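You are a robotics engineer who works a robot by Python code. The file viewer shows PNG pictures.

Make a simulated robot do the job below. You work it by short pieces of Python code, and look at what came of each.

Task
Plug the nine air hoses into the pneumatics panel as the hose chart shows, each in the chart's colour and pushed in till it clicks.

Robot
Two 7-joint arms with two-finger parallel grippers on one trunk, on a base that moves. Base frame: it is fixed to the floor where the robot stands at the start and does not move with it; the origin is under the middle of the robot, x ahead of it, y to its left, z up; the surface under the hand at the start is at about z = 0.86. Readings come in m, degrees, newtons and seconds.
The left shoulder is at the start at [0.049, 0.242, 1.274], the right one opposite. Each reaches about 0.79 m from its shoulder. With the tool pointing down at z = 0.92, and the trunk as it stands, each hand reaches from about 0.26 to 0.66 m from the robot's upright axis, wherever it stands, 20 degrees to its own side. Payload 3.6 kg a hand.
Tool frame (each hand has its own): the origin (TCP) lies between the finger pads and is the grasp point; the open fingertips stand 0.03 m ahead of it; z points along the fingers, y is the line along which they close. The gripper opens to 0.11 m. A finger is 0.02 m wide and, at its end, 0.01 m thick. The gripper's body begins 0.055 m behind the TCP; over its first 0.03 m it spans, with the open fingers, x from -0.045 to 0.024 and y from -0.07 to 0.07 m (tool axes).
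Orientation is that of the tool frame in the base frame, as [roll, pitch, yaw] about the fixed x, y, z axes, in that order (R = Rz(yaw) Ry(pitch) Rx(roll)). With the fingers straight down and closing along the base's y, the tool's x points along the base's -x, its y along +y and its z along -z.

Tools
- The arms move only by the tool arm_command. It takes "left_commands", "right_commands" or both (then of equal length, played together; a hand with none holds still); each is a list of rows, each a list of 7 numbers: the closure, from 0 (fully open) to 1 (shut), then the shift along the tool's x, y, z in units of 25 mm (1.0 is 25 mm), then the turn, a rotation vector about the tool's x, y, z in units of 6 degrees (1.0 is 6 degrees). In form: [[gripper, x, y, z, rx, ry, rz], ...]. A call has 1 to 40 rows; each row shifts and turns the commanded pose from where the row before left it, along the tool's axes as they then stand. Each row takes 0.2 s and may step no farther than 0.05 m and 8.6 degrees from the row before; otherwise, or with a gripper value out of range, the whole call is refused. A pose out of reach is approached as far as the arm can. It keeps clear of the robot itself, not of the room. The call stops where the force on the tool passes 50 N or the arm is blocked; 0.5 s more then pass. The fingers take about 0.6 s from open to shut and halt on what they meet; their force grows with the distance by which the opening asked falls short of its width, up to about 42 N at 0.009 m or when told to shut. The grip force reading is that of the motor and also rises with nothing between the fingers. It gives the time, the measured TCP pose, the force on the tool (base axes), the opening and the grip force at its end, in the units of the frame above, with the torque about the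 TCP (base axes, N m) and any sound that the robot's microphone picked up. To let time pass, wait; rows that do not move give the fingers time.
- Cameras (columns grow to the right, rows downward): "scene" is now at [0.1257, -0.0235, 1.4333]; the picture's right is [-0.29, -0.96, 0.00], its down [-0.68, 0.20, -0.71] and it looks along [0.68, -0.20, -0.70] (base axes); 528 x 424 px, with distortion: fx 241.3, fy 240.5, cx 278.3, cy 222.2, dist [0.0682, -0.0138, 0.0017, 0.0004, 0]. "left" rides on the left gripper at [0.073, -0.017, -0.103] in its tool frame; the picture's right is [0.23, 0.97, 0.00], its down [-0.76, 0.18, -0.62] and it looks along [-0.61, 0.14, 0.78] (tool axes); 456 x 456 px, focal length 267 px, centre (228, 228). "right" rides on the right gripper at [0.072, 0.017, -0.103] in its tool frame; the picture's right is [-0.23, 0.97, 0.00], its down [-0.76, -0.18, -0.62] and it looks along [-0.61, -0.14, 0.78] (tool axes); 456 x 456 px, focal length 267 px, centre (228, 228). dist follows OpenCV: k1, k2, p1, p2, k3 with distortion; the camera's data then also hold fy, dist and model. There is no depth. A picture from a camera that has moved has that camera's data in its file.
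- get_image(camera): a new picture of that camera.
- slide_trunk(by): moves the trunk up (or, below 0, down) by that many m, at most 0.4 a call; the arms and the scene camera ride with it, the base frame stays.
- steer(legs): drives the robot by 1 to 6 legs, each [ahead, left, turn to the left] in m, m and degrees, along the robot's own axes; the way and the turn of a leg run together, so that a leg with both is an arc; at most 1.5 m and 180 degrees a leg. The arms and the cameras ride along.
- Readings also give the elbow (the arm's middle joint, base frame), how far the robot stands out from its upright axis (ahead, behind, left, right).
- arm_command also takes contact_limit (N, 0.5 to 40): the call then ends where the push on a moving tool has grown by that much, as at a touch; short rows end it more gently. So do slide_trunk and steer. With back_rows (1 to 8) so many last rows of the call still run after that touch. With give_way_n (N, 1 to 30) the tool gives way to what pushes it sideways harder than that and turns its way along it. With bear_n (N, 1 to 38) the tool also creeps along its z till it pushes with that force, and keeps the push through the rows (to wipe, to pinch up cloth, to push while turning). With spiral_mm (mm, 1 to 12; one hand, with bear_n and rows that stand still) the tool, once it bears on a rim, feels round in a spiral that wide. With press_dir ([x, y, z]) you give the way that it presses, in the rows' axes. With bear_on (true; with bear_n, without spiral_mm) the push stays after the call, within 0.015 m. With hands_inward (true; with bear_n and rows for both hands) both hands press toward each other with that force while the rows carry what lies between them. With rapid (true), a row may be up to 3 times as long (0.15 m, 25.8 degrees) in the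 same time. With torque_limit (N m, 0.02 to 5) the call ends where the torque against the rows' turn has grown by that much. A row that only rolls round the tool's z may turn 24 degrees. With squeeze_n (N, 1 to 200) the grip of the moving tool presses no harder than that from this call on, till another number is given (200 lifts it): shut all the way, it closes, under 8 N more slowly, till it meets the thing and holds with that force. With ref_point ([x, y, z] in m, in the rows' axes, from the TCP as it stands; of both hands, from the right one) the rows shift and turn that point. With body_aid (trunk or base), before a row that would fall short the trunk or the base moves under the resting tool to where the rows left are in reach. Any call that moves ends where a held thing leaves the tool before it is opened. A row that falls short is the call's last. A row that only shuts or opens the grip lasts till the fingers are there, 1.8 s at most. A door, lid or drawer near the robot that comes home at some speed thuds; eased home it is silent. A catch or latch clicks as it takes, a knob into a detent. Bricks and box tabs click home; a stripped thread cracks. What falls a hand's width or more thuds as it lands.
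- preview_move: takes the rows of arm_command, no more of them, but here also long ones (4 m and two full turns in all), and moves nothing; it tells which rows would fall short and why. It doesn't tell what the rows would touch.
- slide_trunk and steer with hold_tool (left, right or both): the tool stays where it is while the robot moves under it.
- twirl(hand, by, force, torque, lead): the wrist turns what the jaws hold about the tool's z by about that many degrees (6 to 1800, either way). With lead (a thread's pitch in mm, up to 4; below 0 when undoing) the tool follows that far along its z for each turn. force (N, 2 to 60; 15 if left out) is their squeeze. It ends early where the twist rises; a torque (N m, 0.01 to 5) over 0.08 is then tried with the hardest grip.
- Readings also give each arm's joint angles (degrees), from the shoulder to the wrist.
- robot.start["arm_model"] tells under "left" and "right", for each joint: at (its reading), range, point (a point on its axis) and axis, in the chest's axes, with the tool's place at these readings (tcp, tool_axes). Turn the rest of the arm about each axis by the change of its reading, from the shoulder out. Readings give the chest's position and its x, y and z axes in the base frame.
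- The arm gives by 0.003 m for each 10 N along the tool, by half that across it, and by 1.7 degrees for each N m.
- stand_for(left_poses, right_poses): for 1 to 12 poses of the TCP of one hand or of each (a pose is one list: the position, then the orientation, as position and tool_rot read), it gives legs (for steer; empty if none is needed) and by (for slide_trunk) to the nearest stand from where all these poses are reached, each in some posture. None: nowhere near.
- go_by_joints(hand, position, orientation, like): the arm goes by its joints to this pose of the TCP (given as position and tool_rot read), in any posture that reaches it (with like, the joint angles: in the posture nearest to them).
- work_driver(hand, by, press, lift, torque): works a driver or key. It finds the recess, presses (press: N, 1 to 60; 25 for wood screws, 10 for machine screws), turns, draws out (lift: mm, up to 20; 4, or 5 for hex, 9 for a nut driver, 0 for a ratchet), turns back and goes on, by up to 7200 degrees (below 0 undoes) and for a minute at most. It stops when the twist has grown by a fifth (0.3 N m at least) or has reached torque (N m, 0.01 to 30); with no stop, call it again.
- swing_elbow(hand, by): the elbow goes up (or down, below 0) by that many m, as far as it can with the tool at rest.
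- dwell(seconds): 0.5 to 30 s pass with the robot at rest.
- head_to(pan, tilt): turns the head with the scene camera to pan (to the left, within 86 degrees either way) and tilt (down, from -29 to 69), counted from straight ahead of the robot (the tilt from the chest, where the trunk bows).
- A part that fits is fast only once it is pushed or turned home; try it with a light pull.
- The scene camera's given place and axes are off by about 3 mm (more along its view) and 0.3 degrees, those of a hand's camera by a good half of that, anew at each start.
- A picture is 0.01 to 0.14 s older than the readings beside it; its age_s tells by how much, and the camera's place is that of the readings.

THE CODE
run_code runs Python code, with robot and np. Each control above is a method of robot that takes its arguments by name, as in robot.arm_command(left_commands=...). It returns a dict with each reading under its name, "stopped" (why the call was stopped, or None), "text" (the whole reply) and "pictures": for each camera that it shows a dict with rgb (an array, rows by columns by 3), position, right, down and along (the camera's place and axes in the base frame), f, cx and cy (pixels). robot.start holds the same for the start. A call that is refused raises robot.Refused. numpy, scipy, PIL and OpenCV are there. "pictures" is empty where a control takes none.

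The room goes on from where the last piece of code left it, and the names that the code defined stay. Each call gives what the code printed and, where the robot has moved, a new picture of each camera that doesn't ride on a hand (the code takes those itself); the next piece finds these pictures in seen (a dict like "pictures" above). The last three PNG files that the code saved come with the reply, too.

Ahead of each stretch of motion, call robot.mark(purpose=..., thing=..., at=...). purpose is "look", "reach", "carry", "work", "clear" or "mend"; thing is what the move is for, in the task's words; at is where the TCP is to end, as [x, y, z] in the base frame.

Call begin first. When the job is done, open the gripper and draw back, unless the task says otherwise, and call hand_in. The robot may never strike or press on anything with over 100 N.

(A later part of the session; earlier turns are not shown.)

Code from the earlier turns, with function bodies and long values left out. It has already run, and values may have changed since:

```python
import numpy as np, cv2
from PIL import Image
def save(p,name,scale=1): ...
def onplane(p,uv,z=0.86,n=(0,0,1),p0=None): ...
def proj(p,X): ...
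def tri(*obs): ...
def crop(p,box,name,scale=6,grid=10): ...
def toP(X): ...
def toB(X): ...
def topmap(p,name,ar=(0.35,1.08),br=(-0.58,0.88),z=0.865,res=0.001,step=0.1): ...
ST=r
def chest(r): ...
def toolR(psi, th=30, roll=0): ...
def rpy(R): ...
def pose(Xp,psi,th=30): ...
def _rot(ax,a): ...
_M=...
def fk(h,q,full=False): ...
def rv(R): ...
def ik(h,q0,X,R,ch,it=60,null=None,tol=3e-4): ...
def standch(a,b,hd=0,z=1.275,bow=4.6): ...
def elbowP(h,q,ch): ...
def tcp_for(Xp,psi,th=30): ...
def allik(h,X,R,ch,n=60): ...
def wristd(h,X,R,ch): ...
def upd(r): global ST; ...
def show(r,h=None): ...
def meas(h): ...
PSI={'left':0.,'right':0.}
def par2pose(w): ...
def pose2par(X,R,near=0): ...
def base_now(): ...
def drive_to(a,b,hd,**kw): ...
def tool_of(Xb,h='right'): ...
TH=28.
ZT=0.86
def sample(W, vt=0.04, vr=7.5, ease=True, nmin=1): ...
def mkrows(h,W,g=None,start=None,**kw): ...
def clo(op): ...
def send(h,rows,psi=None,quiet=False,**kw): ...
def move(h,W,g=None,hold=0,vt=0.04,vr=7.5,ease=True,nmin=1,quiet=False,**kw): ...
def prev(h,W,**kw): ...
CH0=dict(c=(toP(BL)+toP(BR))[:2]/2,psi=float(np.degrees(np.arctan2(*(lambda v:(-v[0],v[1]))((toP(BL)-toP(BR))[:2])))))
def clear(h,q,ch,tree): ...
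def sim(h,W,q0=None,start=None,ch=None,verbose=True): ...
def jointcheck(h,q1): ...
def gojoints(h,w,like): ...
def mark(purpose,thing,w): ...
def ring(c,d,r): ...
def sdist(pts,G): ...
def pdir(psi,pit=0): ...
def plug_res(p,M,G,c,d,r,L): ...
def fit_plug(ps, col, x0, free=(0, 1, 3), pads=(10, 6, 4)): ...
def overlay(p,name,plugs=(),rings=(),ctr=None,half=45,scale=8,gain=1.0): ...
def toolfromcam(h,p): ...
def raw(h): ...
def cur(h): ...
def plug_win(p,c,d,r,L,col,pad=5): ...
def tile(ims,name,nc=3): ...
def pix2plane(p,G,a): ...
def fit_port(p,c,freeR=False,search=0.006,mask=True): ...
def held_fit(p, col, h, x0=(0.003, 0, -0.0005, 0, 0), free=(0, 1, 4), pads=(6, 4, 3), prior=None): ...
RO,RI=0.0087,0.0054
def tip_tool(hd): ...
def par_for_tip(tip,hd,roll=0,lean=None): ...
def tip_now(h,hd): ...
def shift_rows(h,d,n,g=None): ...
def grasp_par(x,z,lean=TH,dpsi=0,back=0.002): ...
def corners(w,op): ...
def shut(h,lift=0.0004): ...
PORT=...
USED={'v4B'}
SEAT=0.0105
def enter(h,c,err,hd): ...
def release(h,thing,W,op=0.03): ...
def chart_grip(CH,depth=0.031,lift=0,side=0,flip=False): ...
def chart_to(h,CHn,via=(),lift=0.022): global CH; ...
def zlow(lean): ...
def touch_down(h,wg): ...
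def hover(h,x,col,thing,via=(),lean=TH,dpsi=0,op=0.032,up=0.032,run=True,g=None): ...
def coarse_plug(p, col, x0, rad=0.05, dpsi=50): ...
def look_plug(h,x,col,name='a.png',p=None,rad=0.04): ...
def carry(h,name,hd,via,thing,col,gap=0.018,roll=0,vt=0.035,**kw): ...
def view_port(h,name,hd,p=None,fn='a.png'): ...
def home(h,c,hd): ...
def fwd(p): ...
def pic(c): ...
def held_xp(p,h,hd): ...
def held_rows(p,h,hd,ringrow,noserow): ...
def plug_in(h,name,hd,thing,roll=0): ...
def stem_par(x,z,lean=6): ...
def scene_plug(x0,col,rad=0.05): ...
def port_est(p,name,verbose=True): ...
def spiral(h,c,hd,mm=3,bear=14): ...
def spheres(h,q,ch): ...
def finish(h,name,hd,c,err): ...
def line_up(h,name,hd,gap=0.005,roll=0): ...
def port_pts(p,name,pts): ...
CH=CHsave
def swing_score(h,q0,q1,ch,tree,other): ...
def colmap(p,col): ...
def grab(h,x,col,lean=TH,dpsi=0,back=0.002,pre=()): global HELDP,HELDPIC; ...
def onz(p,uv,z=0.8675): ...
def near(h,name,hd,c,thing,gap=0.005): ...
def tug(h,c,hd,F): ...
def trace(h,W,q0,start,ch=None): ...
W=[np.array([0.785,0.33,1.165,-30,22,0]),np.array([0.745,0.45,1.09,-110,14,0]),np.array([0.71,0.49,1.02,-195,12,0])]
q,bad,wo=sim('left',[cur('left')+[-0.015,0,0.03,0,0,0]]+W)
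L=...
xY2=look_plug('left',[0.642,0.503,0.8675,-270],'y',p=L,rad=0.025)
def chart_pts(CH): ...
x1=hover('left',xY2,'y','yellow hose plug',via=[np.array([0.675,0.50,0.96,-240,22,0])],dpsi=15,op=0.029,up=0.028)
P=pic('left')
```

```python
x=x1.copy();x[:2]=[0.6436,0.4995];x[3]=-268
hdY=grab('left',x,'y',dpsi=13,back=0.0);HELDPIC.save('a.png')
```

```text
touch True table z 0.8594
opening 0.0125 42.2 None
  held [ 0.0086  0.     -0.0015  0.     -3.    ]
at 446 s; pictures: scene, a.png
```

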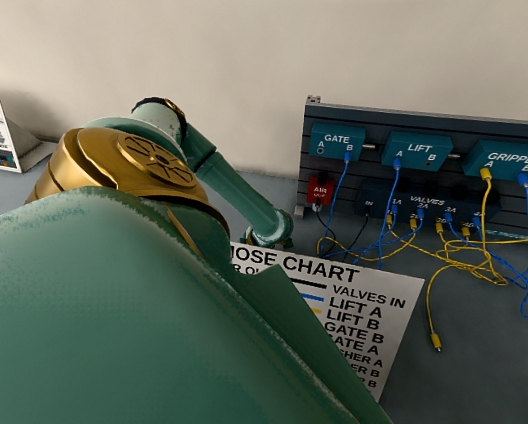

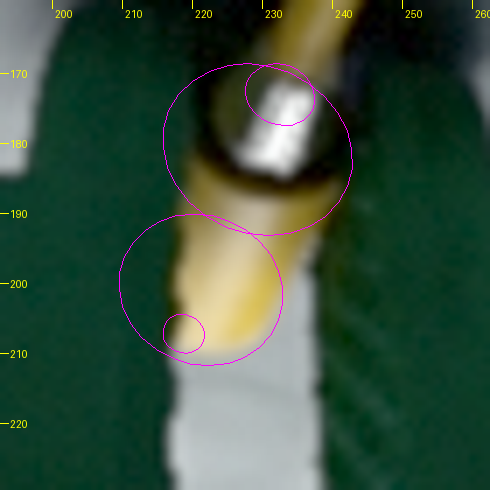

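```python
hdY=np.array([0.005,0,-0.0015,0,-2.0])
w=cur('left')
via=[w+[0.02,0.0,0.04,4,0,0],np.array([0.705,0.485,0.975,-205,20,0]),np.array([0.745,0.43,1.04,-125,16,0]),np.array([0.775,0.37,1.105,-45,22,0])]
wt=par_for_tip(np.array(PORT['gateA'])-[0.018,0,0],hdY)
q,bad,wo=sim('left',via+[wt]);t=prev('left',via+[wt,wt+[0.034,0,0,0,0,0]])
if bad==0 and wo['chart'][0]>0.012 and 'every row' in t:
    mark('carry','yellow hose plug',wt+[0.018+SEAT,0,0,0,0,0])
    r=move('left',via[:3],vt=0.03)
    P=pic('left');save(P,'l.png',1.5);S=pic('scene');crop(S,(200,130,420,290),'s.png',scale=5)
```

```text
sim n 45 bad 0 maxjump 10 q [  61.   77.  -59.  133.   97. -122.  138.] elbow [0.72 0.62 1.3 ] {'chart': (0.028, 'body', 0), 'panel': (0.035, 'finger', 44), 'table/wall': (0.016, 'finger', 0)}
preview 37 rows: every row is in reach
t=450.1 stopped=None
 left par=[   0.7454    0.4296    1.0406 -125.0989   15.9206    0.1374] F=[-0.3  0.4 -0.7] T=[ 0.02  0.   -0.04] open=0.0125 grip=42.3 q=[ 56 104 -77 123 119 -69 -47] elbow=[0.647 0.71  1.369]
  >> left joints allow a turn about the tool's z of: [130.0, -220.0]
at 450 s; pictures: scene, l.png, s.png
```

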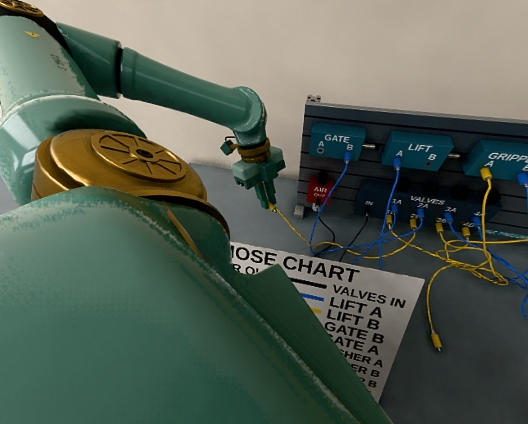

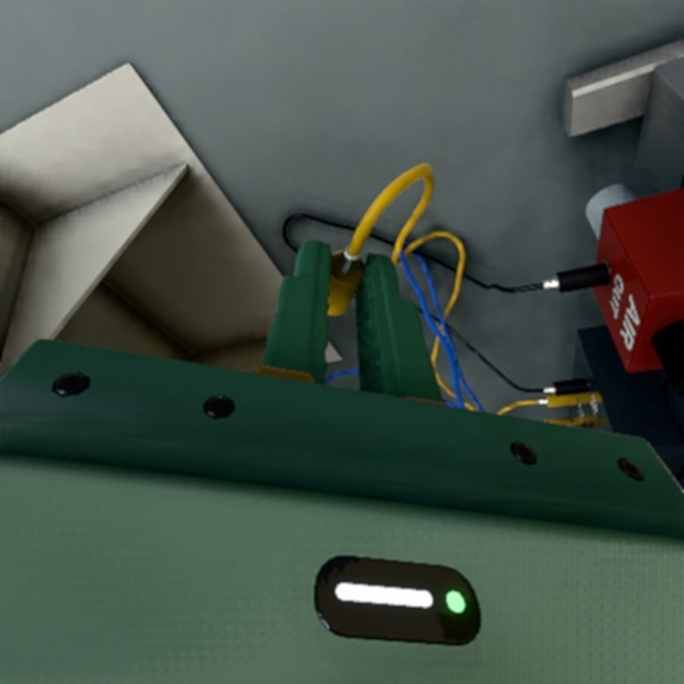

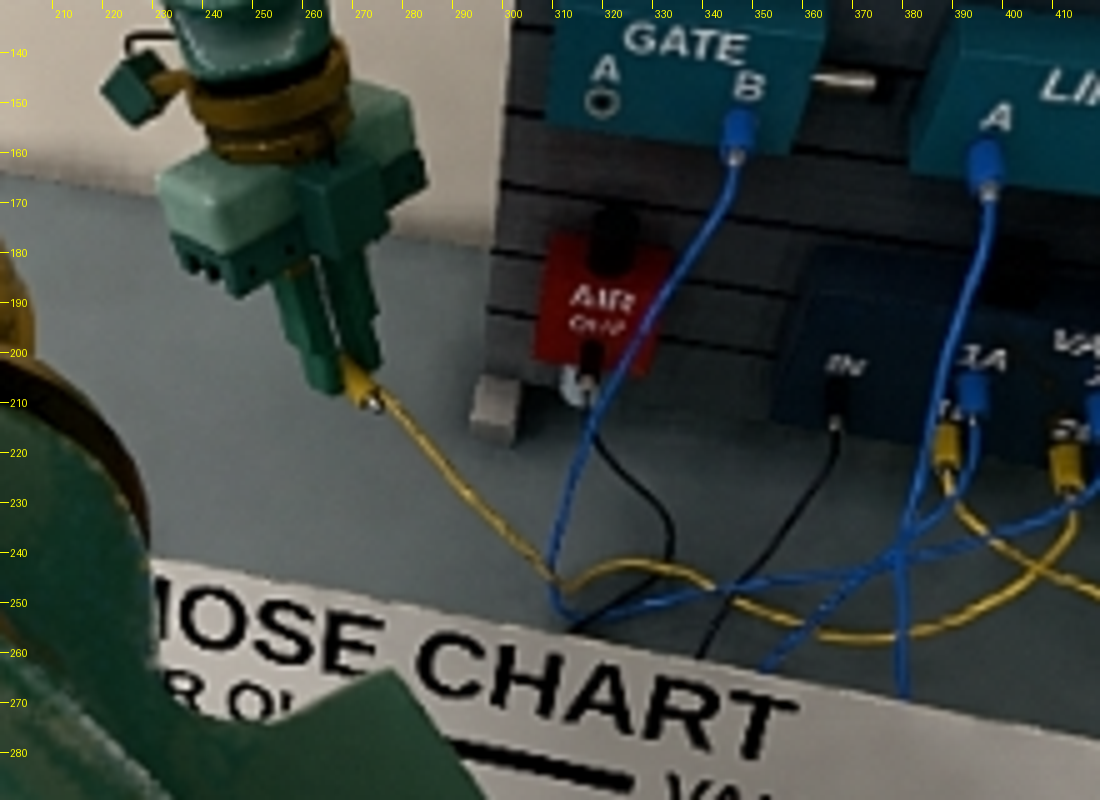

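```python
P=carry('left','gateA',hdY,via[3:],'yellow hose plug','y',vt=0.028)
c=port_est(P,'gateA',verbose=False)
tile([overlay(P,None,[held_xp(P,'left',hdY)],[(c,RO),(c,0.003)],ctr=(228,197),half=35,scale=9,gain=1.6),Image.fromarray(P['rgb']).resize((630,630))],'a.png')
S=pic('scene');crop(S,(200,130,460,290),'s.png',scale=4)
```

```text
sim n 24 bad 0 maxjump 10 q [  59.   77.  -56.  128.   94. -119.  131.] elbow [0.72 0.62 1.3 ] {'chart': (0.106, 'cam', 18), 'panel': (0.007, 'finger', 23), 'table/wall': (0.181, 'finger', 0)}
t=454.1 stopped=None
 left par=[ 0.8149  0.3265  1.1307 -0.3917 30.2827  0.048 ] F=[ 0.8 -0.1 -0.8] T=[-0.03 -0.05 -0.01] open=0.0125 grip=42.2 q=[  60   76  -59  133   96 -122  138] elbow=[0.725 0.61  1.299]
  >> left joints allow a turn about the tool's z of: [310.0, -30.0]
  rings: gateA [-0.3  0.2] 0.82 262 -> [ 0.  -0.3  0.2]
  held now (array([ 0.0095, -0.0004, -0.0015,  0.    , -9.6043]), 0.181)
at 454 s; pictures: scene, a.png, s.png
```

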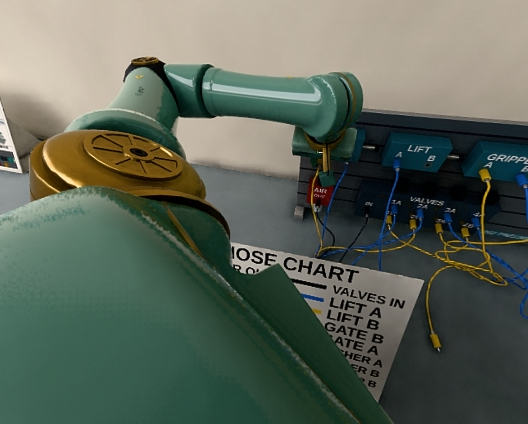

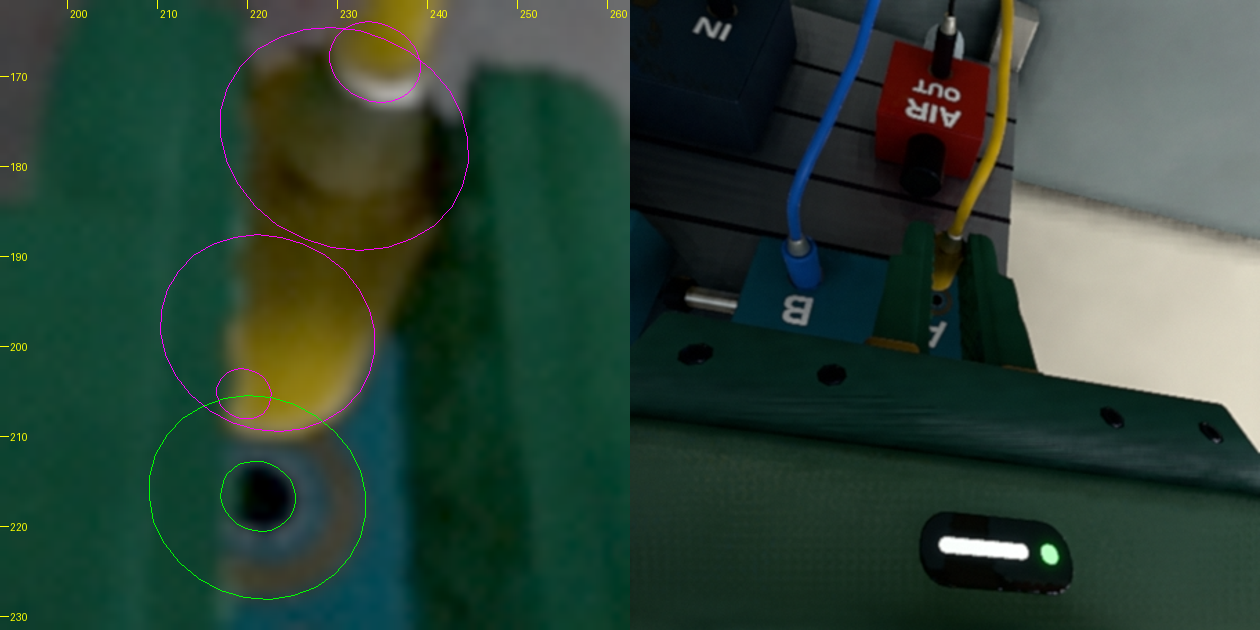

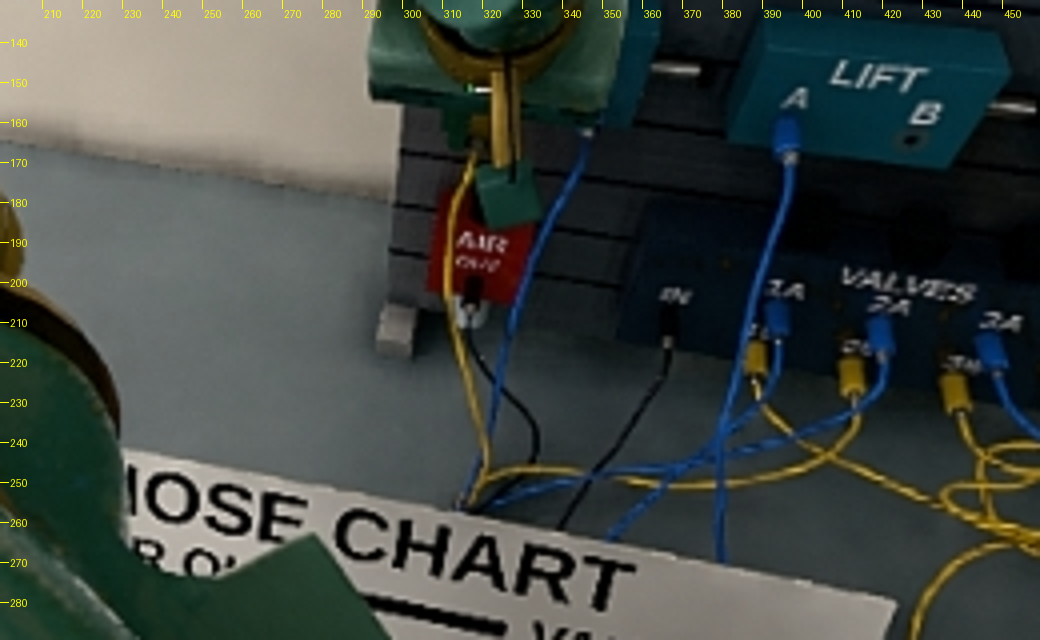

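```python
hd=held_rows(P,'left',hdY,173.5,210.2)
P=near('left','gateA',hd,c,'yellow hose plug into GATE A',gap=0.006)
```

```text
held [ 0.0059  0.     -0.0015  0.     -1.487 ]
  rings: gateA [-0.1 -0.6] 0.55 114 -> [0. 0. 0.]
err [ 6.8514 -2.3664  2.157 ]
at 455 s; pictures: scene, a.png
```

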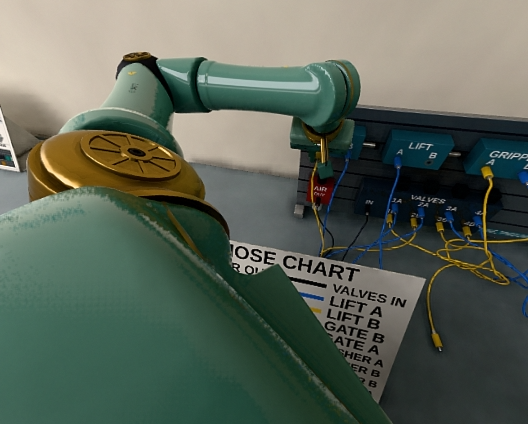

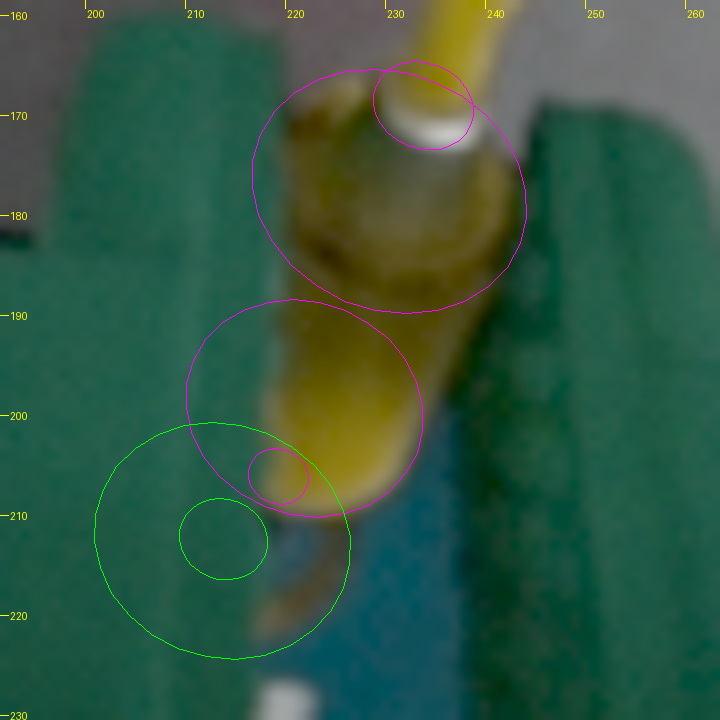

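```python
c=port_pts(P,'gateA',[(226.3,212),(225.7,215.5),(223.8,218.7),(220.5,221.6),(217.7,222.9)]);err=c-tip_now('left',hd);print(err*1000)
ok=finish('left','gateA',hd,c,err);print(ok,USED)
P=pic('left');save(P,'l.png',1.5)
```

```text
edge fit [-0.7 -0.7]
[ 6.8514 -2.7238  1.3299]
  entered mm 0.5 F [-2.6  1.2 -1. ] False None
  home mm 9.9 F [-16.1   4.7  -3.1] heard snap
  tug F [ 4.4  2.9 -3.6] moved mm 0.4 heard None
True {'v2B', 'v3B', 'pushA', 'v1B', 'vIN', 'v4B', 'v1A', 'gripB', 'v3A', 'air', 'v4A', 'gateB', 'pushB', 'gripA', 'gateA', 'liftA', 'v2A'}
at 458 s; pictures: scene, l.png
```

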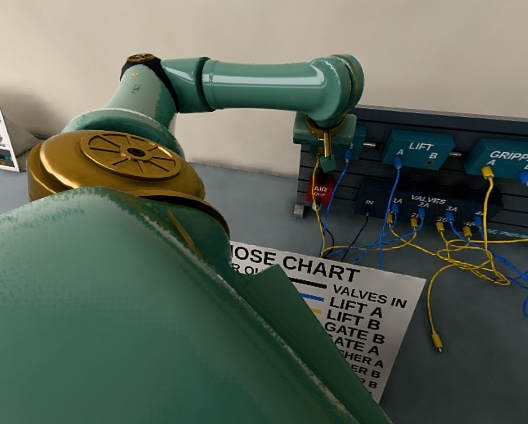

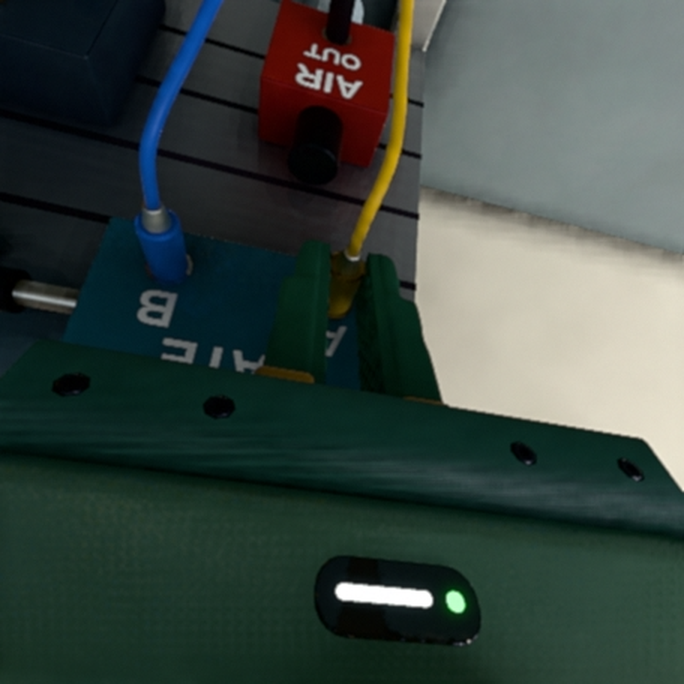

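```python
S=pic('scene');crop(S,(370,150,528,370),'s.png',scale=5)
xY3=scene_plug((0.565,-0.01,-165),'y',rad=0.04)
print(CH0,CH,ST['left_joint angles'],cur('right'),chest(ST))
c0,R0=chest(ST);print('bow',np.degrees(np.arcsin(-R0[2,0])))
def shifted(db,da=0): return (c0+toB((da,db,0)),R0)
wr=np.array([0.77,0.33,1.185,-25,20,0]);qr,_,_=sim('left',[cur('left')+[-0.015,0,0.03,0,0,0],wr])
wg=grasp_par(xY3,0.8606+zlow(TH));hd0=np.array([0.004,0,-0.0015,0,-2.0]);wt=par_for_tip(np.array(PORT['liftB'])+[SEAT,0,0],hd0)
for db in (-0.12,-0.17,-0.22,-0.27):
    chs=shifted(db);s0=wr+[0,db,0,0,0,0];print('db',db)
    q,_,_=sim('left',[np.array([0.70,0.04,1.10,-100,16,0]),np.array([0.61,0.0,0.96,-155,24,0]),wg+[0,0,0.03,0,0,0],wg],q0=qr,start=s0,ch=chs)
    q,_,_=sim('left',[wg+[0.01,0,0.05,0,0,0],np.array([0.66,0.01,1.02,-110,18,0]),np.array([0.75,0.06,1.11,-35,22,0]),wt-[0.03,0,0,0,0,0],wt],q0=q,start=wg,ch=chs)
```

```text
scene plug [   0.5654   -0.0027    0.8675 -172.156 ] 0.2
{'c': array([0.535 , 0.1503]), 'psi': 18.7} {'c': array([0.412, 0.31 ]), 'psi': 0.0} [61.5, 76.8, -57.4, 127.9, 97.7, -120.6, 132.5] [   0.1368   -0.191     1.0364 -109.9365    2.7637   -0.1522] (array([0.325 , 0.2509, 1.3319]), array([[ 0.5478,  0.8362,  0.0279],
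       [-0.8352,  0.5485, -0.0407],
       [-0.0494, -0.001 ,  0.9988]]))
bow 2.8315639778319364
sim n 7 bad 0 maxjump 8 q [  67.   84.  -50.  136.  119. -118.  110.] elbow [0.71 0.64 1.32] {'chart': (0.146, 'upper', 0), 'panel': (0.013, 'finger', 0), 'table/wall': (0.198, 'finger', 0)}
db -0.12
sim n 28 bad 0 maxjump 7 q [  31.   20.  -46.   85.   97. -110.  -51.] elbow [0.63 0.3  1.07] {'chart': (-0.023, 'upper', 27), 'panel': (0.064, 'upper', 10), 'table/wall': (0.004, 'finger', 27)}
sim n 34 bad 0 maxjump 8 q [  68.   52.  -60.  113.  101. -138.  145.] elbow [0.76 0.37 1.25] {'chart': (-0.017, 'upper', 0), 'panel': (0.011, 'finger', 33), 'table/wall': (0.02, 'finger', 0)}
db -0.17
sim n 28 bad 0 maxjump 7 q [  29.   31.  -51.   95.   99. -103.  -51.] elbow [0.65 0.3  1.09] {'chart': (-0.006, 'upper', 27), 'panel': (0.068, 'elbow', 14), 'table/wall': (0.004, 'finger', 27)}
sim n 34 bad 0 maxjump 8 q [  65.   61.  -58.  121.  101. -134.  142.] elbow [0.75 0.37 1.26] {'chart': (0.0, 'upper', 0), 'panel': (0.011, 'finger', 33), 'table/wall': (0.02, 'finger', 0)}
db -0.22
sim n 28 bad 0 maxjump 7 q [ 30.  42. -59. 103. 100. -92. -54.] elbow [0.68 0.3  1.12] {'chart': (0.023, 'upper', 27), 'panel': (0.076, 'elbow', 17), 'table/wall': (0.004, 'finger', 27)}
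sim n 34 bad 0 maxjump 8 q [  60.   72.  -55.  127.   98. -126.  136.] elbow [0.74 0.37 1.28] {'chart': (0.029, 'upper', 0), 'panel': (0.011, 'finger', 33), 'table/wall': (0.02, 'finger', 0)}
db -0.27
sim n 28 bad 0 maxjump 8 q [ 34.  54. -71. 110.  99. -79. -58.] elbow [0.7  0.28 1.16] {'chart': (0.056, 'upper', 27), 'panel': (0.076, 'finger', 0), 'table/wall': (0.004, 'finger', 27)}
sim n 34 bad 9 maxjump 8 q [  47.   83.  -44.  132.   95. -115.  128.] elbow [0.71 0.38 1.31] {'chart': (0.063, 'upper', 0), 'panel': (0.011, 'finger', 33), 'table/wall': (0.02, 'finger', 0)}
at 458 s; pictures: s.png
```

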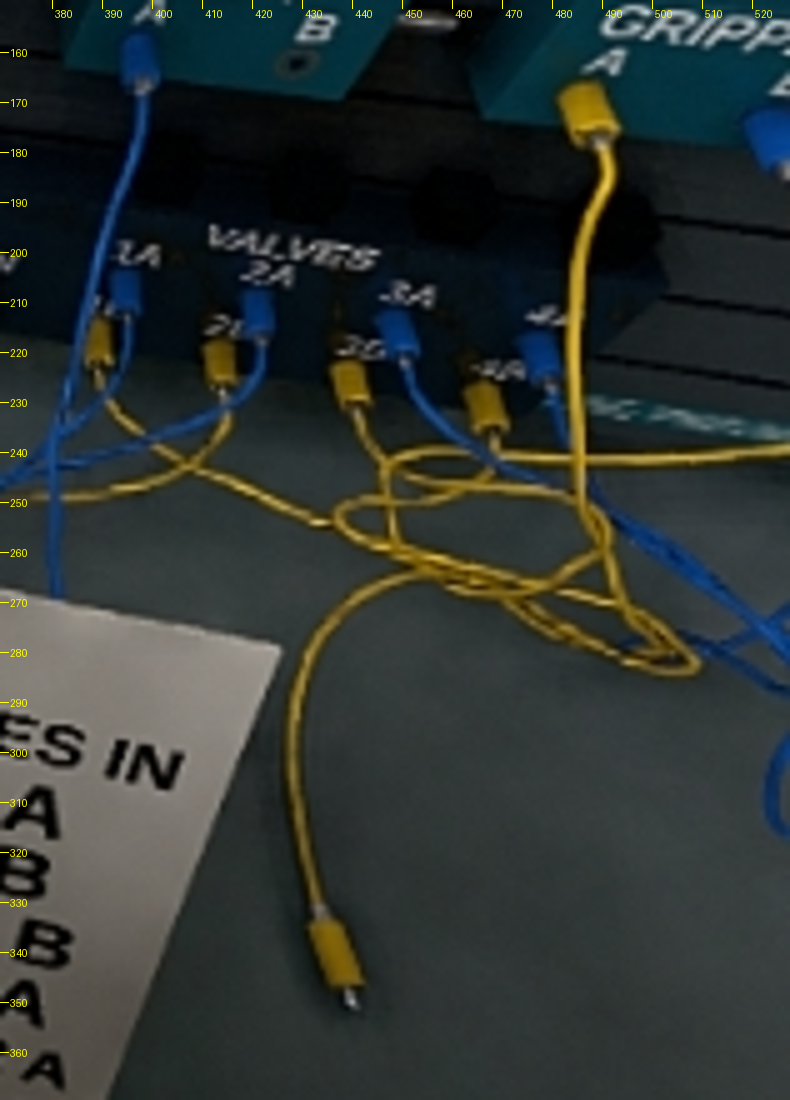

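```python
chM=standch(0.23,0.08,5,z=1.332,bow=2.8)
print(toP(chM[0]))
# right arm
qR=np.array(ST['right_joint angles']);t_,Rt_=fk('right',qR);wR=pose2par(chM[0]+chM[1]@t_,chM[1]@Rt_,near=-60);print('right at middle',wR,qR)
q,_,_=sim('right',[np.array([0.58,-0.12,1.01,-125,16,0]),np.array([0.58,-0.02,0.94,-165,25,0]),wg+[0,0,0.03,0,0,0],wg],q0=qR,start=wR,ch=chM)
q,_,_=sim('right',[wg+[0.01,0,0.05,0,0,0],np.array([0.65,0.01,1.02,-110,18,0]),np.array([0.75,0.055,1.11,-35,22,0]),wt-[0.03,0,0,0,0,0],wt],q0=q,start=wg,ch=chM)
# left arm
rng=np.random.default_rng(0);rgL=_M['left']['rg']
tL,RtL=fk('left',qr);wL=pose2par(chM[0]+chM[1]@tL,chM[1]@RtL,near=25);print('left at middle',wL,qr)
for flip in (True,False):
    sols=[]
    for i in range(150):
        q0=np.clip(qr+rng.normal(0,55,7),rgL[:,0]+5,rgL[:,1]-5)
        q1,ok=ik('left',q0,*par2pose(chart_grip(CH,-0.035,flip=flip)),chM)
        if ok and not any(np.abs(q1-s).max()<22 for s in sols): sols.append(q1)
    sols.sort(key=lambda s:np.abs(s-qr).max())
    for s in sols[:10]:
        W=[chart_grip(CH,flip=flip),chart_grip(CH0,lift=0.02,flip=flip),chart_grip(CH0,flip=flip),chart_grip(CH0,-0.04,flip=flip)]
        qq,bad,wo=sim('left',W,q0=s,start=chart_grip(CH,-0.035,flip=flip),ch=chM,verbose=False)
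        print(flip,s.round(0),'->',qq.round(0),'bad',bad,'elbow',elbowP('left',s,chM).round(2),wo['panel'])
```

```text
[0.2475 0.0815 1.332 ]
right at middle [  0.5507  -0.3395   1.0357 -59.772    2.6425   0.1192] [ 104.5   98.2 -117.4  127.  -131.9   94.  -112.6]
sim n 22 bad 0 maxjump 12 q [  63.   22.  -97.   80. -122.  100.   25.] elbow [ 0.55 -0.23  1.18] {'chart': (0.099, 'body', 21), 'panel': (0.132, 'cam', 18), 'table/wall': (0.004, 'finger', 21)}
sim n 34 bad 0 maxjump 8 q [ 107.   10. -114.   77. -123.   75. -123.] elbow [ 0.59 -0.16  1.4 ] {'chart': (0.067, 'body', 10), 'panel': (0.011, 'finger', 33), 'table/wall': (0.02, 'finger', 0)}
left at middle [ 0.555   0.4791  1.1857 25.1614 20.0766  0.0524] [  67.2446   83.6941  -49.8272  136.4469  119.3243 -117.7849  109.5218]
True [ 127.   26. -139.   97.  -68.   98.  -84.] -> [ 112.    5. -134.   55.  -62.  112.  -82.] bad 0 elbow [0.49 0.47 1.47] (0.054, 'cam', 10)
True [  91.   39.  -86.   97. -122.  142.  -88.] -> [  91.   12.  -85.   55. -123.  141.  -84.] bad 0 elbow [0.49 0.52 1.32] (0.054, 'cam', 10)
False [ 121.   31. -129.   97.  -79.  106.   99.] -> [ 109.    8. -125.   55.  -73.  116.  100.] bad 0 elbow [0.49 0.49 1.45] (0.056, 'body', 11)
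at 458 s; pictures: none, as the robot has not moved
```

```python
for flip in (True,False):
    sols=[]
    for i in range(260):
        base=np.array([[120,30,-130,97,105,-105,96],[90,40,-86,97,60,-140,92],[70,50,-60,100,60,-120,90]][i%3],float)
        if not flip: base[6]-=180
        q0=np.clip(base+rng.normal(0,20,7),rgL[:,0]+5,rgL[:,1]-5)
        q1,ok=ik('left',q0,*par2pose(chart_grip(CH,-0.035,flip=flip)),chM)
        if ok and not any(np.abs(q1-s).max()<18 for s in sols): sols.append(q1)
    sols.sort(key=lambda s:np.abs(s-qr).max())
    for s in sols[:8]:
        W=[chart_grip(CH,flip=flip),chart_grip(CH0,lift=0.02,flip=flip),chart_grip(CH0,flip=flip),chart_grip(CH0,-0.04,flip=flip)]
        qq,bad,wo=sim('left',W,q0=s,start=chart_grip(CH,-0.035,flip=flip),ch=chM,verbose=False)
        print(flip,s.round(0),'->',qq.round(0),'bad',bad,'elbow',elbowP('left',s,chM).round(2),wo['panel'])
print(chart_grip(CH,-0.035,flip=True),chart_grip(CH0,flip=True))
```

```text
True [ 129.   23. -144.   97.  -64.   95.  -86.] -> [ 114.    3. -139.   55.  -57.  111.  -84.] bad 0 elbow [0.49 0.45 1.49] (0.054, 'cam', 10)
True [ 106.   38. -107.   97.  -99.  122.  -81.] -> [ 101.   12. -105.   55.  -96.  126.  -78.] bad 0 elbow [0.49 0.51 1.38] (0.054, 'cam', 10)
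[ 0.5804  0.31    1.1501 90.      0.     30.    ] [  0.6632   0.1937   1.093  108.7      0.      30.    ]
at 458 s; pictures: none, as the robot has not moved
```

```python
def left_sol(chs,flip):
    best=None
    for base in ([120,30,-130,97,105,-105,96],[90,40,-86,97,60,-140,92],[70,60,-60,115,60,-120,90],[70,70,-70,120,120,-130,100]):
        base=np.array(base,float)
        if not flip: base[6]-=180
        q1,ok=ik('left',base,*par2pose(chart_grip(CH,-0.035,flip=flip)),chs)
        if ok and q1[5]<0:
            W=[chart_grip(CH,flip=flip),chart_grip(CH0,lift=0.02,flip=flip),chart_grip(CH0,flip=flip),chart_grip(CH0,-0.04,flip=flip)]
            qq,bad,wo=sim('left',W,q0=q1,start=chart_grip(CH,-0.035,flip=flip),ch=chs,verbose=False)
            if bad==0: return q1.round(0),qq.round(0)
def right_ok(chs,hd_):
    t_,Rt_=fk('right',qR);wR=pose2par(chs[0]+chs[1]@t_,chs[1]@Rt_,near=-65+hd_)
    q,b1,w1=sim('right',[np.array([0.58,-0.12,1.01,-125,16,0]),np.array([0.58,-0.02,0.94,-165,25,0]),wg+[0,0,0.03,0,0,0],wg],q0=qR,start=wR,ch=chs,verbose=False)
    q2,b2,w2=sim('right',[wg+[0.01,0,0.05,0,0,0],np.array([0.65,0.01,1.02,-110,18,0]),np.array([0.75,0.055,1.11,-35,22,0]),wt-[0.03,0,0,0,0,0],wt],q0=q,start=wg,ch=chs,verbose=False)
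    return b1+b2,min(w1['chart'][0],w2['chart'][0]),round(q2[3])
for b_ in (0.08,0.16,0.24):
    for hd_ in (-20,-8,5,18):
        chs=standch(0.235,b_,hd_,z=1.332,bow=2.8)
        print(b_,hd_,right_ok(chs,hd_),left_sol(chs,True),left_sol(chs,False))
```

```text
0.08 -20 (7, 0.067, 47) None (array([ 143.,   75., -145.,  123.,  161., -115.,    8.]), array([ 100.,   58.,  -98.,   95.,  162., -117.,   25.]))
0.08 -8 (0, 0.067, 58) None None
0.08 5 (0, 0.067, 78) None None
0.08 18 (0, 0.067, 95) None None
0.16 -20 (0, 0.067, 50) None (array([ 138.,   55., -145.,  122.,  161.,  -92.,   -0.]), array([ 105.,   45., -106.,   90.,  162., -106.,   23.]))
0.16 -8 (0, 0.067, 71) None (array([ 113.,   45., -115.,  110.,  162., -106.,    8.]), array([  94.,   26.,  -90.,   73.,  162., -122.,   29.]))
0.16 5 (0, 0.067, 89) None None
0.16 18 (0, 0.067, 105) None None
0.24 -20 (0, 0.067, 59) None (array([ 117.,   48., -118.,  117.,  159.,  -96.,   15.]), array([ 102.,   32., -103.,   81.,  162., -104.,   26.]))
0.24 -8 (0, 0.067, 78) None (array([ 108.,   32., -108.,  104.,  162., -104.,   15.]), array([  95.,   12.,  -91.,   61.,  162., -120.,   28.]))
0.24 5 (0, 0.067, 96) None None
0.24 18 (0, 0.067, 110) None None
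at 458 s; pictures: none, as the robot has not moved
```

```python
def left_sols(chs,flip=False):
    out=[]
    for base in ([110,50,-110,115,150,-100,10],[90,60,-80,115,130,-110,-10],[70,70,-60,120,110,-120,-30],[60,60,-50,120,80,-130,-70]):
        base=np.array(base,float)
        if flip: base[6]+=170
        q1,ok=ik('left',base,*par2pose(chart_grip(CH,-0.035,flip=flip)),chs)
        if ok and q1[5]<0:
            W=[chart_grip(CH,flip=flip),chart_grip(CH0,lift=0.02,flip=flip),chart_grip(CH0,flip=flip),chart_grip(CH0,-0.04,flip=flip)]
            qq,bad,wo=sim('left',W,q0=q1,start=chart_grip(CH,-0.035,flip=flip),ch=chs,verbose=False)
            mg=min(np.minimum(v-rgL[:,0],rgL[:,1]-v).min() for v in (q1,qq))
            if bad==0: out.append((round(mg),q1.round(0).tolist(),qq.round(0).tolist()))
    return max(out) if out else None
for a_,b_,hd_ in [(0.235,0.24,-28),(0.235,0.28,-20),(0.235,0.28,-28),(0.24,0.32,-15),(0.24,0.32,-25),(0.24,0.32,-33),(0.24,0.36,-20),(0.24,0.36,-28),(0.2525,0.32,-45)]:
    chs=standch(a_,b_,hd_,z=1.332,bow=2.8)
    print(a_,b_,hd_,right_ok(chs,hd_),left_sols(chs))
```

```text
0.235 0.24 -28 (0, 0.067, 41) (7, [100.0, 64.0, -97.0, 124.0, 157.0, -108.0, 32.0], [99.0, 46.0, -97.0, 91.0, 157.0, -105.0, 33.0])
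0.235 0.28 -20 (0, 0.067, 61) (6, [88.0, 44.0, -83.0, 112.0, 158.0, -117.0, 40.0], [89.0, 26.0, -82.0, 74.0, 155.0, -118.0, 40.0])
0.235 0.28 -28 (0, 0.067, 44) (8, [97.0, 56.0, -94.0, 120.0, 156.0, -106.0, 35.0], [96.0, 39.0, -93.0, 86.0, 156.0, -106.0, 36.0])
0.24 0.32 -15 (0, 0.067, 73) (7, [89.0, 30.0, -84.0, 103.0, 157.0, -117.0, 39.0], [90.0, 9.0, -83.0, 58.0, 156.0, -121.0, 37.0])
0.24 0.32 -25 (0, 0.067, 55) (9, [87.0, 44.0, -82.0, 113.0, 155.0, -113.0, 43.0], [89.0, 27.0, -81.0, 76.0, 153.0, -115.0, 43.0])
0.24 0.32 -33 (2, 0.067, 41) (10, [96.0, 56.0, -93.0, 122.0, 153.0, -102.0, 38.0], [96.0, 41.0, -93.0, 87.0, 154.0, -103.0, 39.0])
0.24 0.36 -20 (0, 0.067, 64) (9, [88.0, 30.0, -83.0, 102.0, 155.0, -115.0, 42.0], [90.0, 10.0, -82.0, 58.0, 154.0, -119.0, 39.0])
0.24 0.36 -28 (1, 0.067, 49) (11, [87.0, 41.0, -82.0, 111.0, 153.0, -111.0, 45.0], [89.0, 25.0, -81.0, 72.0, 152.0, -114.0, 44.0])
0.2525 0.32 -45 (15, 0.066, 43) (9, [118.0, 74.0, -117.0, 135.0, 151.0, -92.0, 37.0], [114.0, 60.0, -115.0, 104.0, 154.0, -89.0, 35.0])
at 458 s; pictures: none, as the robot has not moved
```

```python
r=release('left','yellow hose plug',[wr])
chs=standch(0.24,0.295,-20,z=1.332,bow=2.8)
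t_,Rt_=fk('right',qR);wR=pose2par(chs[0]+chs[1]@t_,chs[1]@Rt_,near=-85);print(wR)
mark('reach','yellow hose plug',wg)
r=drive_to(0.24,0.295,-20);PSI['left']=0;PSI['right']=-85
r=upd(robot.head_to(pan=5,tilt=50))
S=pic('scene');save(S,'s.png',2);topmap(S,'t.png',ar=(0.35,1.0),br=(-0.4,0.6))
print(cur('left'),cur('right'),toP(chest(ST)[0]))
```

```text
t=460.9 stopped=None
 left par=[  0.7703   0.3291   1.186  -24.9092  20.3668   0.0294] F=[0.1 0.1 0.1] T=[-0.01 -0.01 -0.02] open=0.0306 grip=0.1 q=[  67   84  -50  137  119 -117  109] elbow=[0.71  0.641 1.326]
  >> left joints allow a turn about the tool's z of: [310.0, -60.0]
[  0.3533  -0.2207   1.0357 -84.772    2.6425   0.1192]
base [  0.2433   0.2986 -20.1   ] None 462.5
[ 0.7053  0.521   1.1837  0.3908 20.1668  0.0294] [  0.3521  -0.2191   1.0366 -84.9271   2.7637   0.0476] [0.2584 0.2904 1.3318]
at 464 s; pictures: scene, s.png, t.png
```

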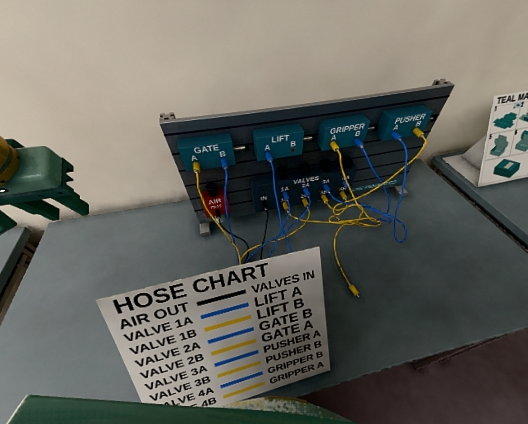

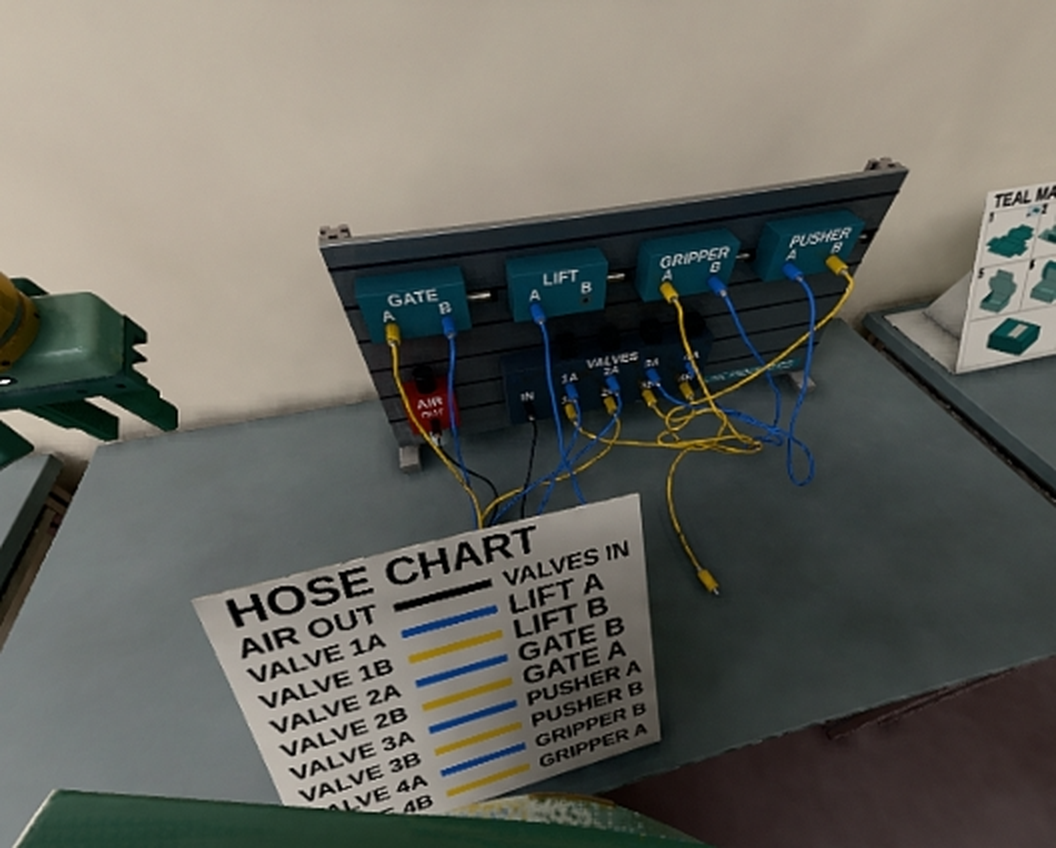

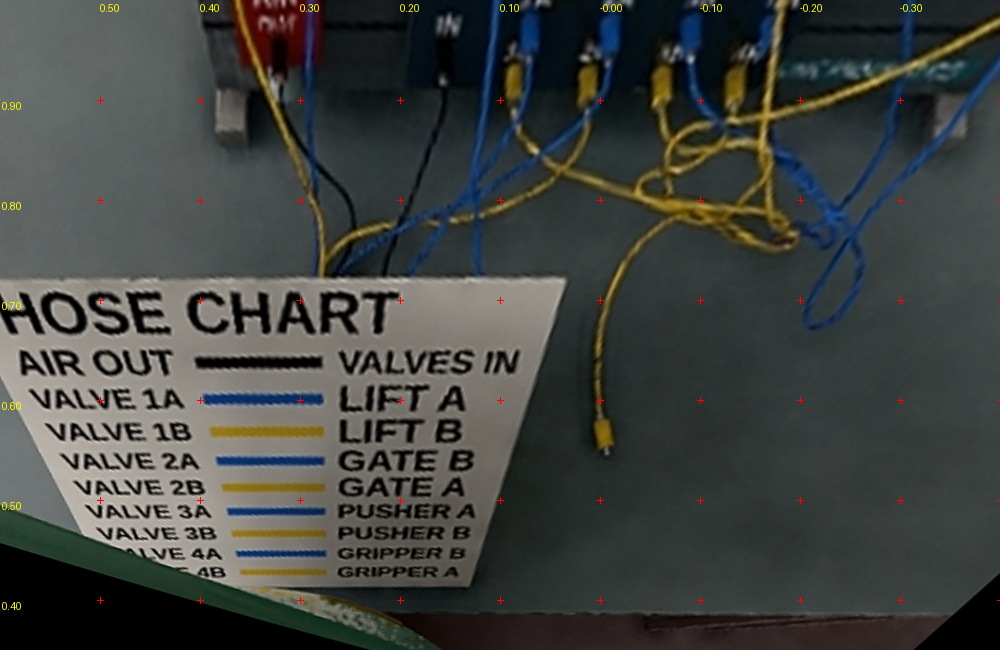

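```python
xY3=scene_plug((0.565,-0.003,-172),'y',rad=0.03)
wg=grasp_par(xY3,0.8606+zlow(TH))
viaR=[np.array([0.49,-0.11,1.0,-130,16,0]),np.array([0.565,-0.02,0.935,-165,25,0])]
t=prev('right',viaR+[wg+[0,0,0.03,0,0,0],wg])
q,bad,wo=sim('right',viaR+[wg+[0,0,0.03,0,0,0],wg])
sim('right',[wg+[0.01,0,0.05,0,0,0],np.array([0.65,0.01,1.02,-110,18,0]),np.array([0.75,0.055,1.11,-35,22,0]),wt-[0.03,0,0,0,0,0],wt],q0=q,start=wg)
if 'every row' in t and bad==0:
    x1=hover('right',xY3,'y','yellow hose plug',via=viaR,op=0.032,up=0.03)
    P=pic('right');save(P,'l.png',1.5)
```

```text
scene plug [   0.5653   -0.0016    0.8675 -167.724 ] 0.22
preview 14 rows: every row is in reach
sim n 18 bad 0 maxjump 12 q [  71.   14. -108.   61. -123.  105.  -16.] elbow [ 0.44 -0.09  1.21] {'chart': (0.097, 'body', 17), 'panel': (0.139, 'cam', 16), 'table/wall': (0.004, 'finger', 17)}
sim n 33 bad 0 maxjump 10 q [ 101.    6. -106.   64. -115.   66. -154.] elbow [ 0.48 -0.06  1.37] {'chart': (0.067, 'body', 9), 'panel': (0.011, 'finger', 32), 'table/wall': (0.02, 'finger', 0)}
sim n 18 bad 0 maxjump 12 q [  71.   14. -108.   61. -123.  105.  -16.] elbow [ 0.44 -0.09  1.21] {'chart': (0.097, 'body', 17), 'panel': (0.139, 'cam', 16), 'table/wall': (0.004, 'finger', 17)}
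plug [   0.5721   -0.0036    0.8675 -169.696 ] fit 0.20 hand [   0.571   -0.002    0.898 -167.694   27.986   -0.454] [  74.   16. -107.   66. -123.  108.  -15.]
at 468 s; pictures: scene, a.png, l.png
```

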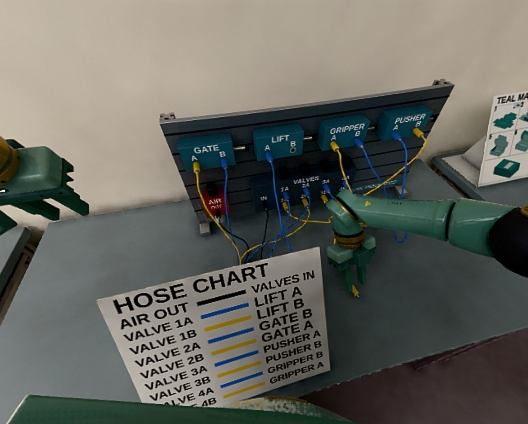

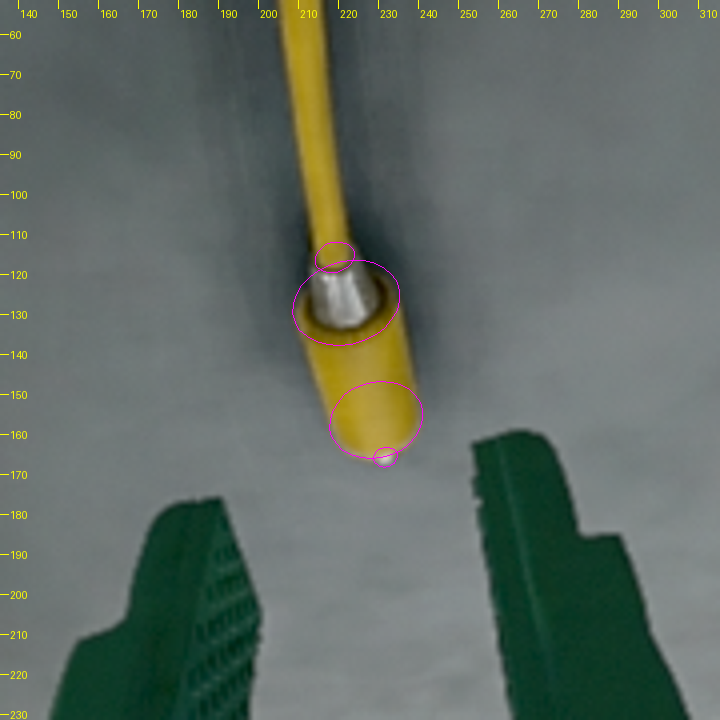

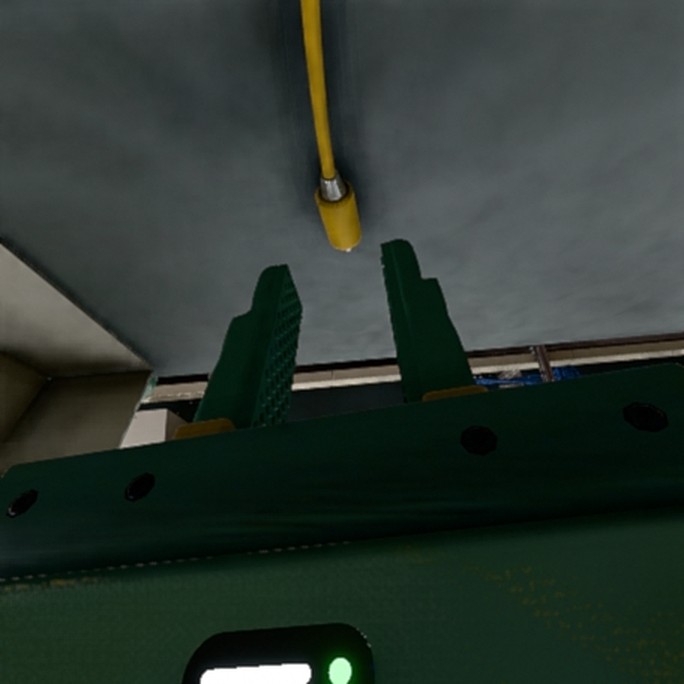

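```python
hdY=grab('right',x1,'y',back=0.001);HELDPIC.save('a.png')
PORT['liftB']=(0.854,0.0845,1.135)
if hdY is not None:
    w=cur('right')
    via=[w+[0.012,0,0.05,0,0,0],np.array([0.645,0.0,1.0,-120,18,0]),np.array([0.71,0.025,1.07,-65,19,0]),np.array([0.765,0.06,1.12,-22,24,0])]
    wt=par_for_tip(np.array(PORT['liftB'])-[0.018,0,0],hdY)
    q,bad,wo=sim('right',via+[wt]);t=prev('right',via+[wt,wt+[0.034,0,0,0,0,0]])
    if bad==0 and wo['chart'][0]>0.02 and 'every row' in t:
        mark('carry','yellow hose plug',wt+[0.018+SEAT,0,0,0,0,0])
        r=move('right',via[:3],vt=0.03)
        P=pic('right');save(P,'l.png',1.5);S=pic('scene');crop(S,(230,120,430,280),'s.png',scale=5)
```

```text
touch True table z 0.8605
opening 0.0124 41.8 None
  held [ 0.0064 -0.0013 -0.0005  0.     -3.    ]
sim n 32 bad 0 maxjump 5 q [ 103.   12. -107.   78. -120.   66. -145.] elbow [ 0.47 -0.08  1.38] {'chart': (0.077, 'body', 9), 'panel': (0.043, 'finger', 31), 'table/wall': (0.02, 'finger', 0)}
preview 27 rows: every row is in reach
t=475.7 stopped=None
 right par=[  0.7072   0.0265   1.0722 -65.3968  19.5645   0.0416] F=[-0.1  0.2 -0.4] T=[-0.03  0.03 -0.03] open=0.0124 grip=41.9 q=[ 102   12 -114   83 -124   93  -91] elbow=[ 0.47  -0.086  1.371]
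  >> right joints allow a turn about the tool's z of: [280.0, -80.0]
at 476 s; pictures: scene, a.png, l.png, s.png
```

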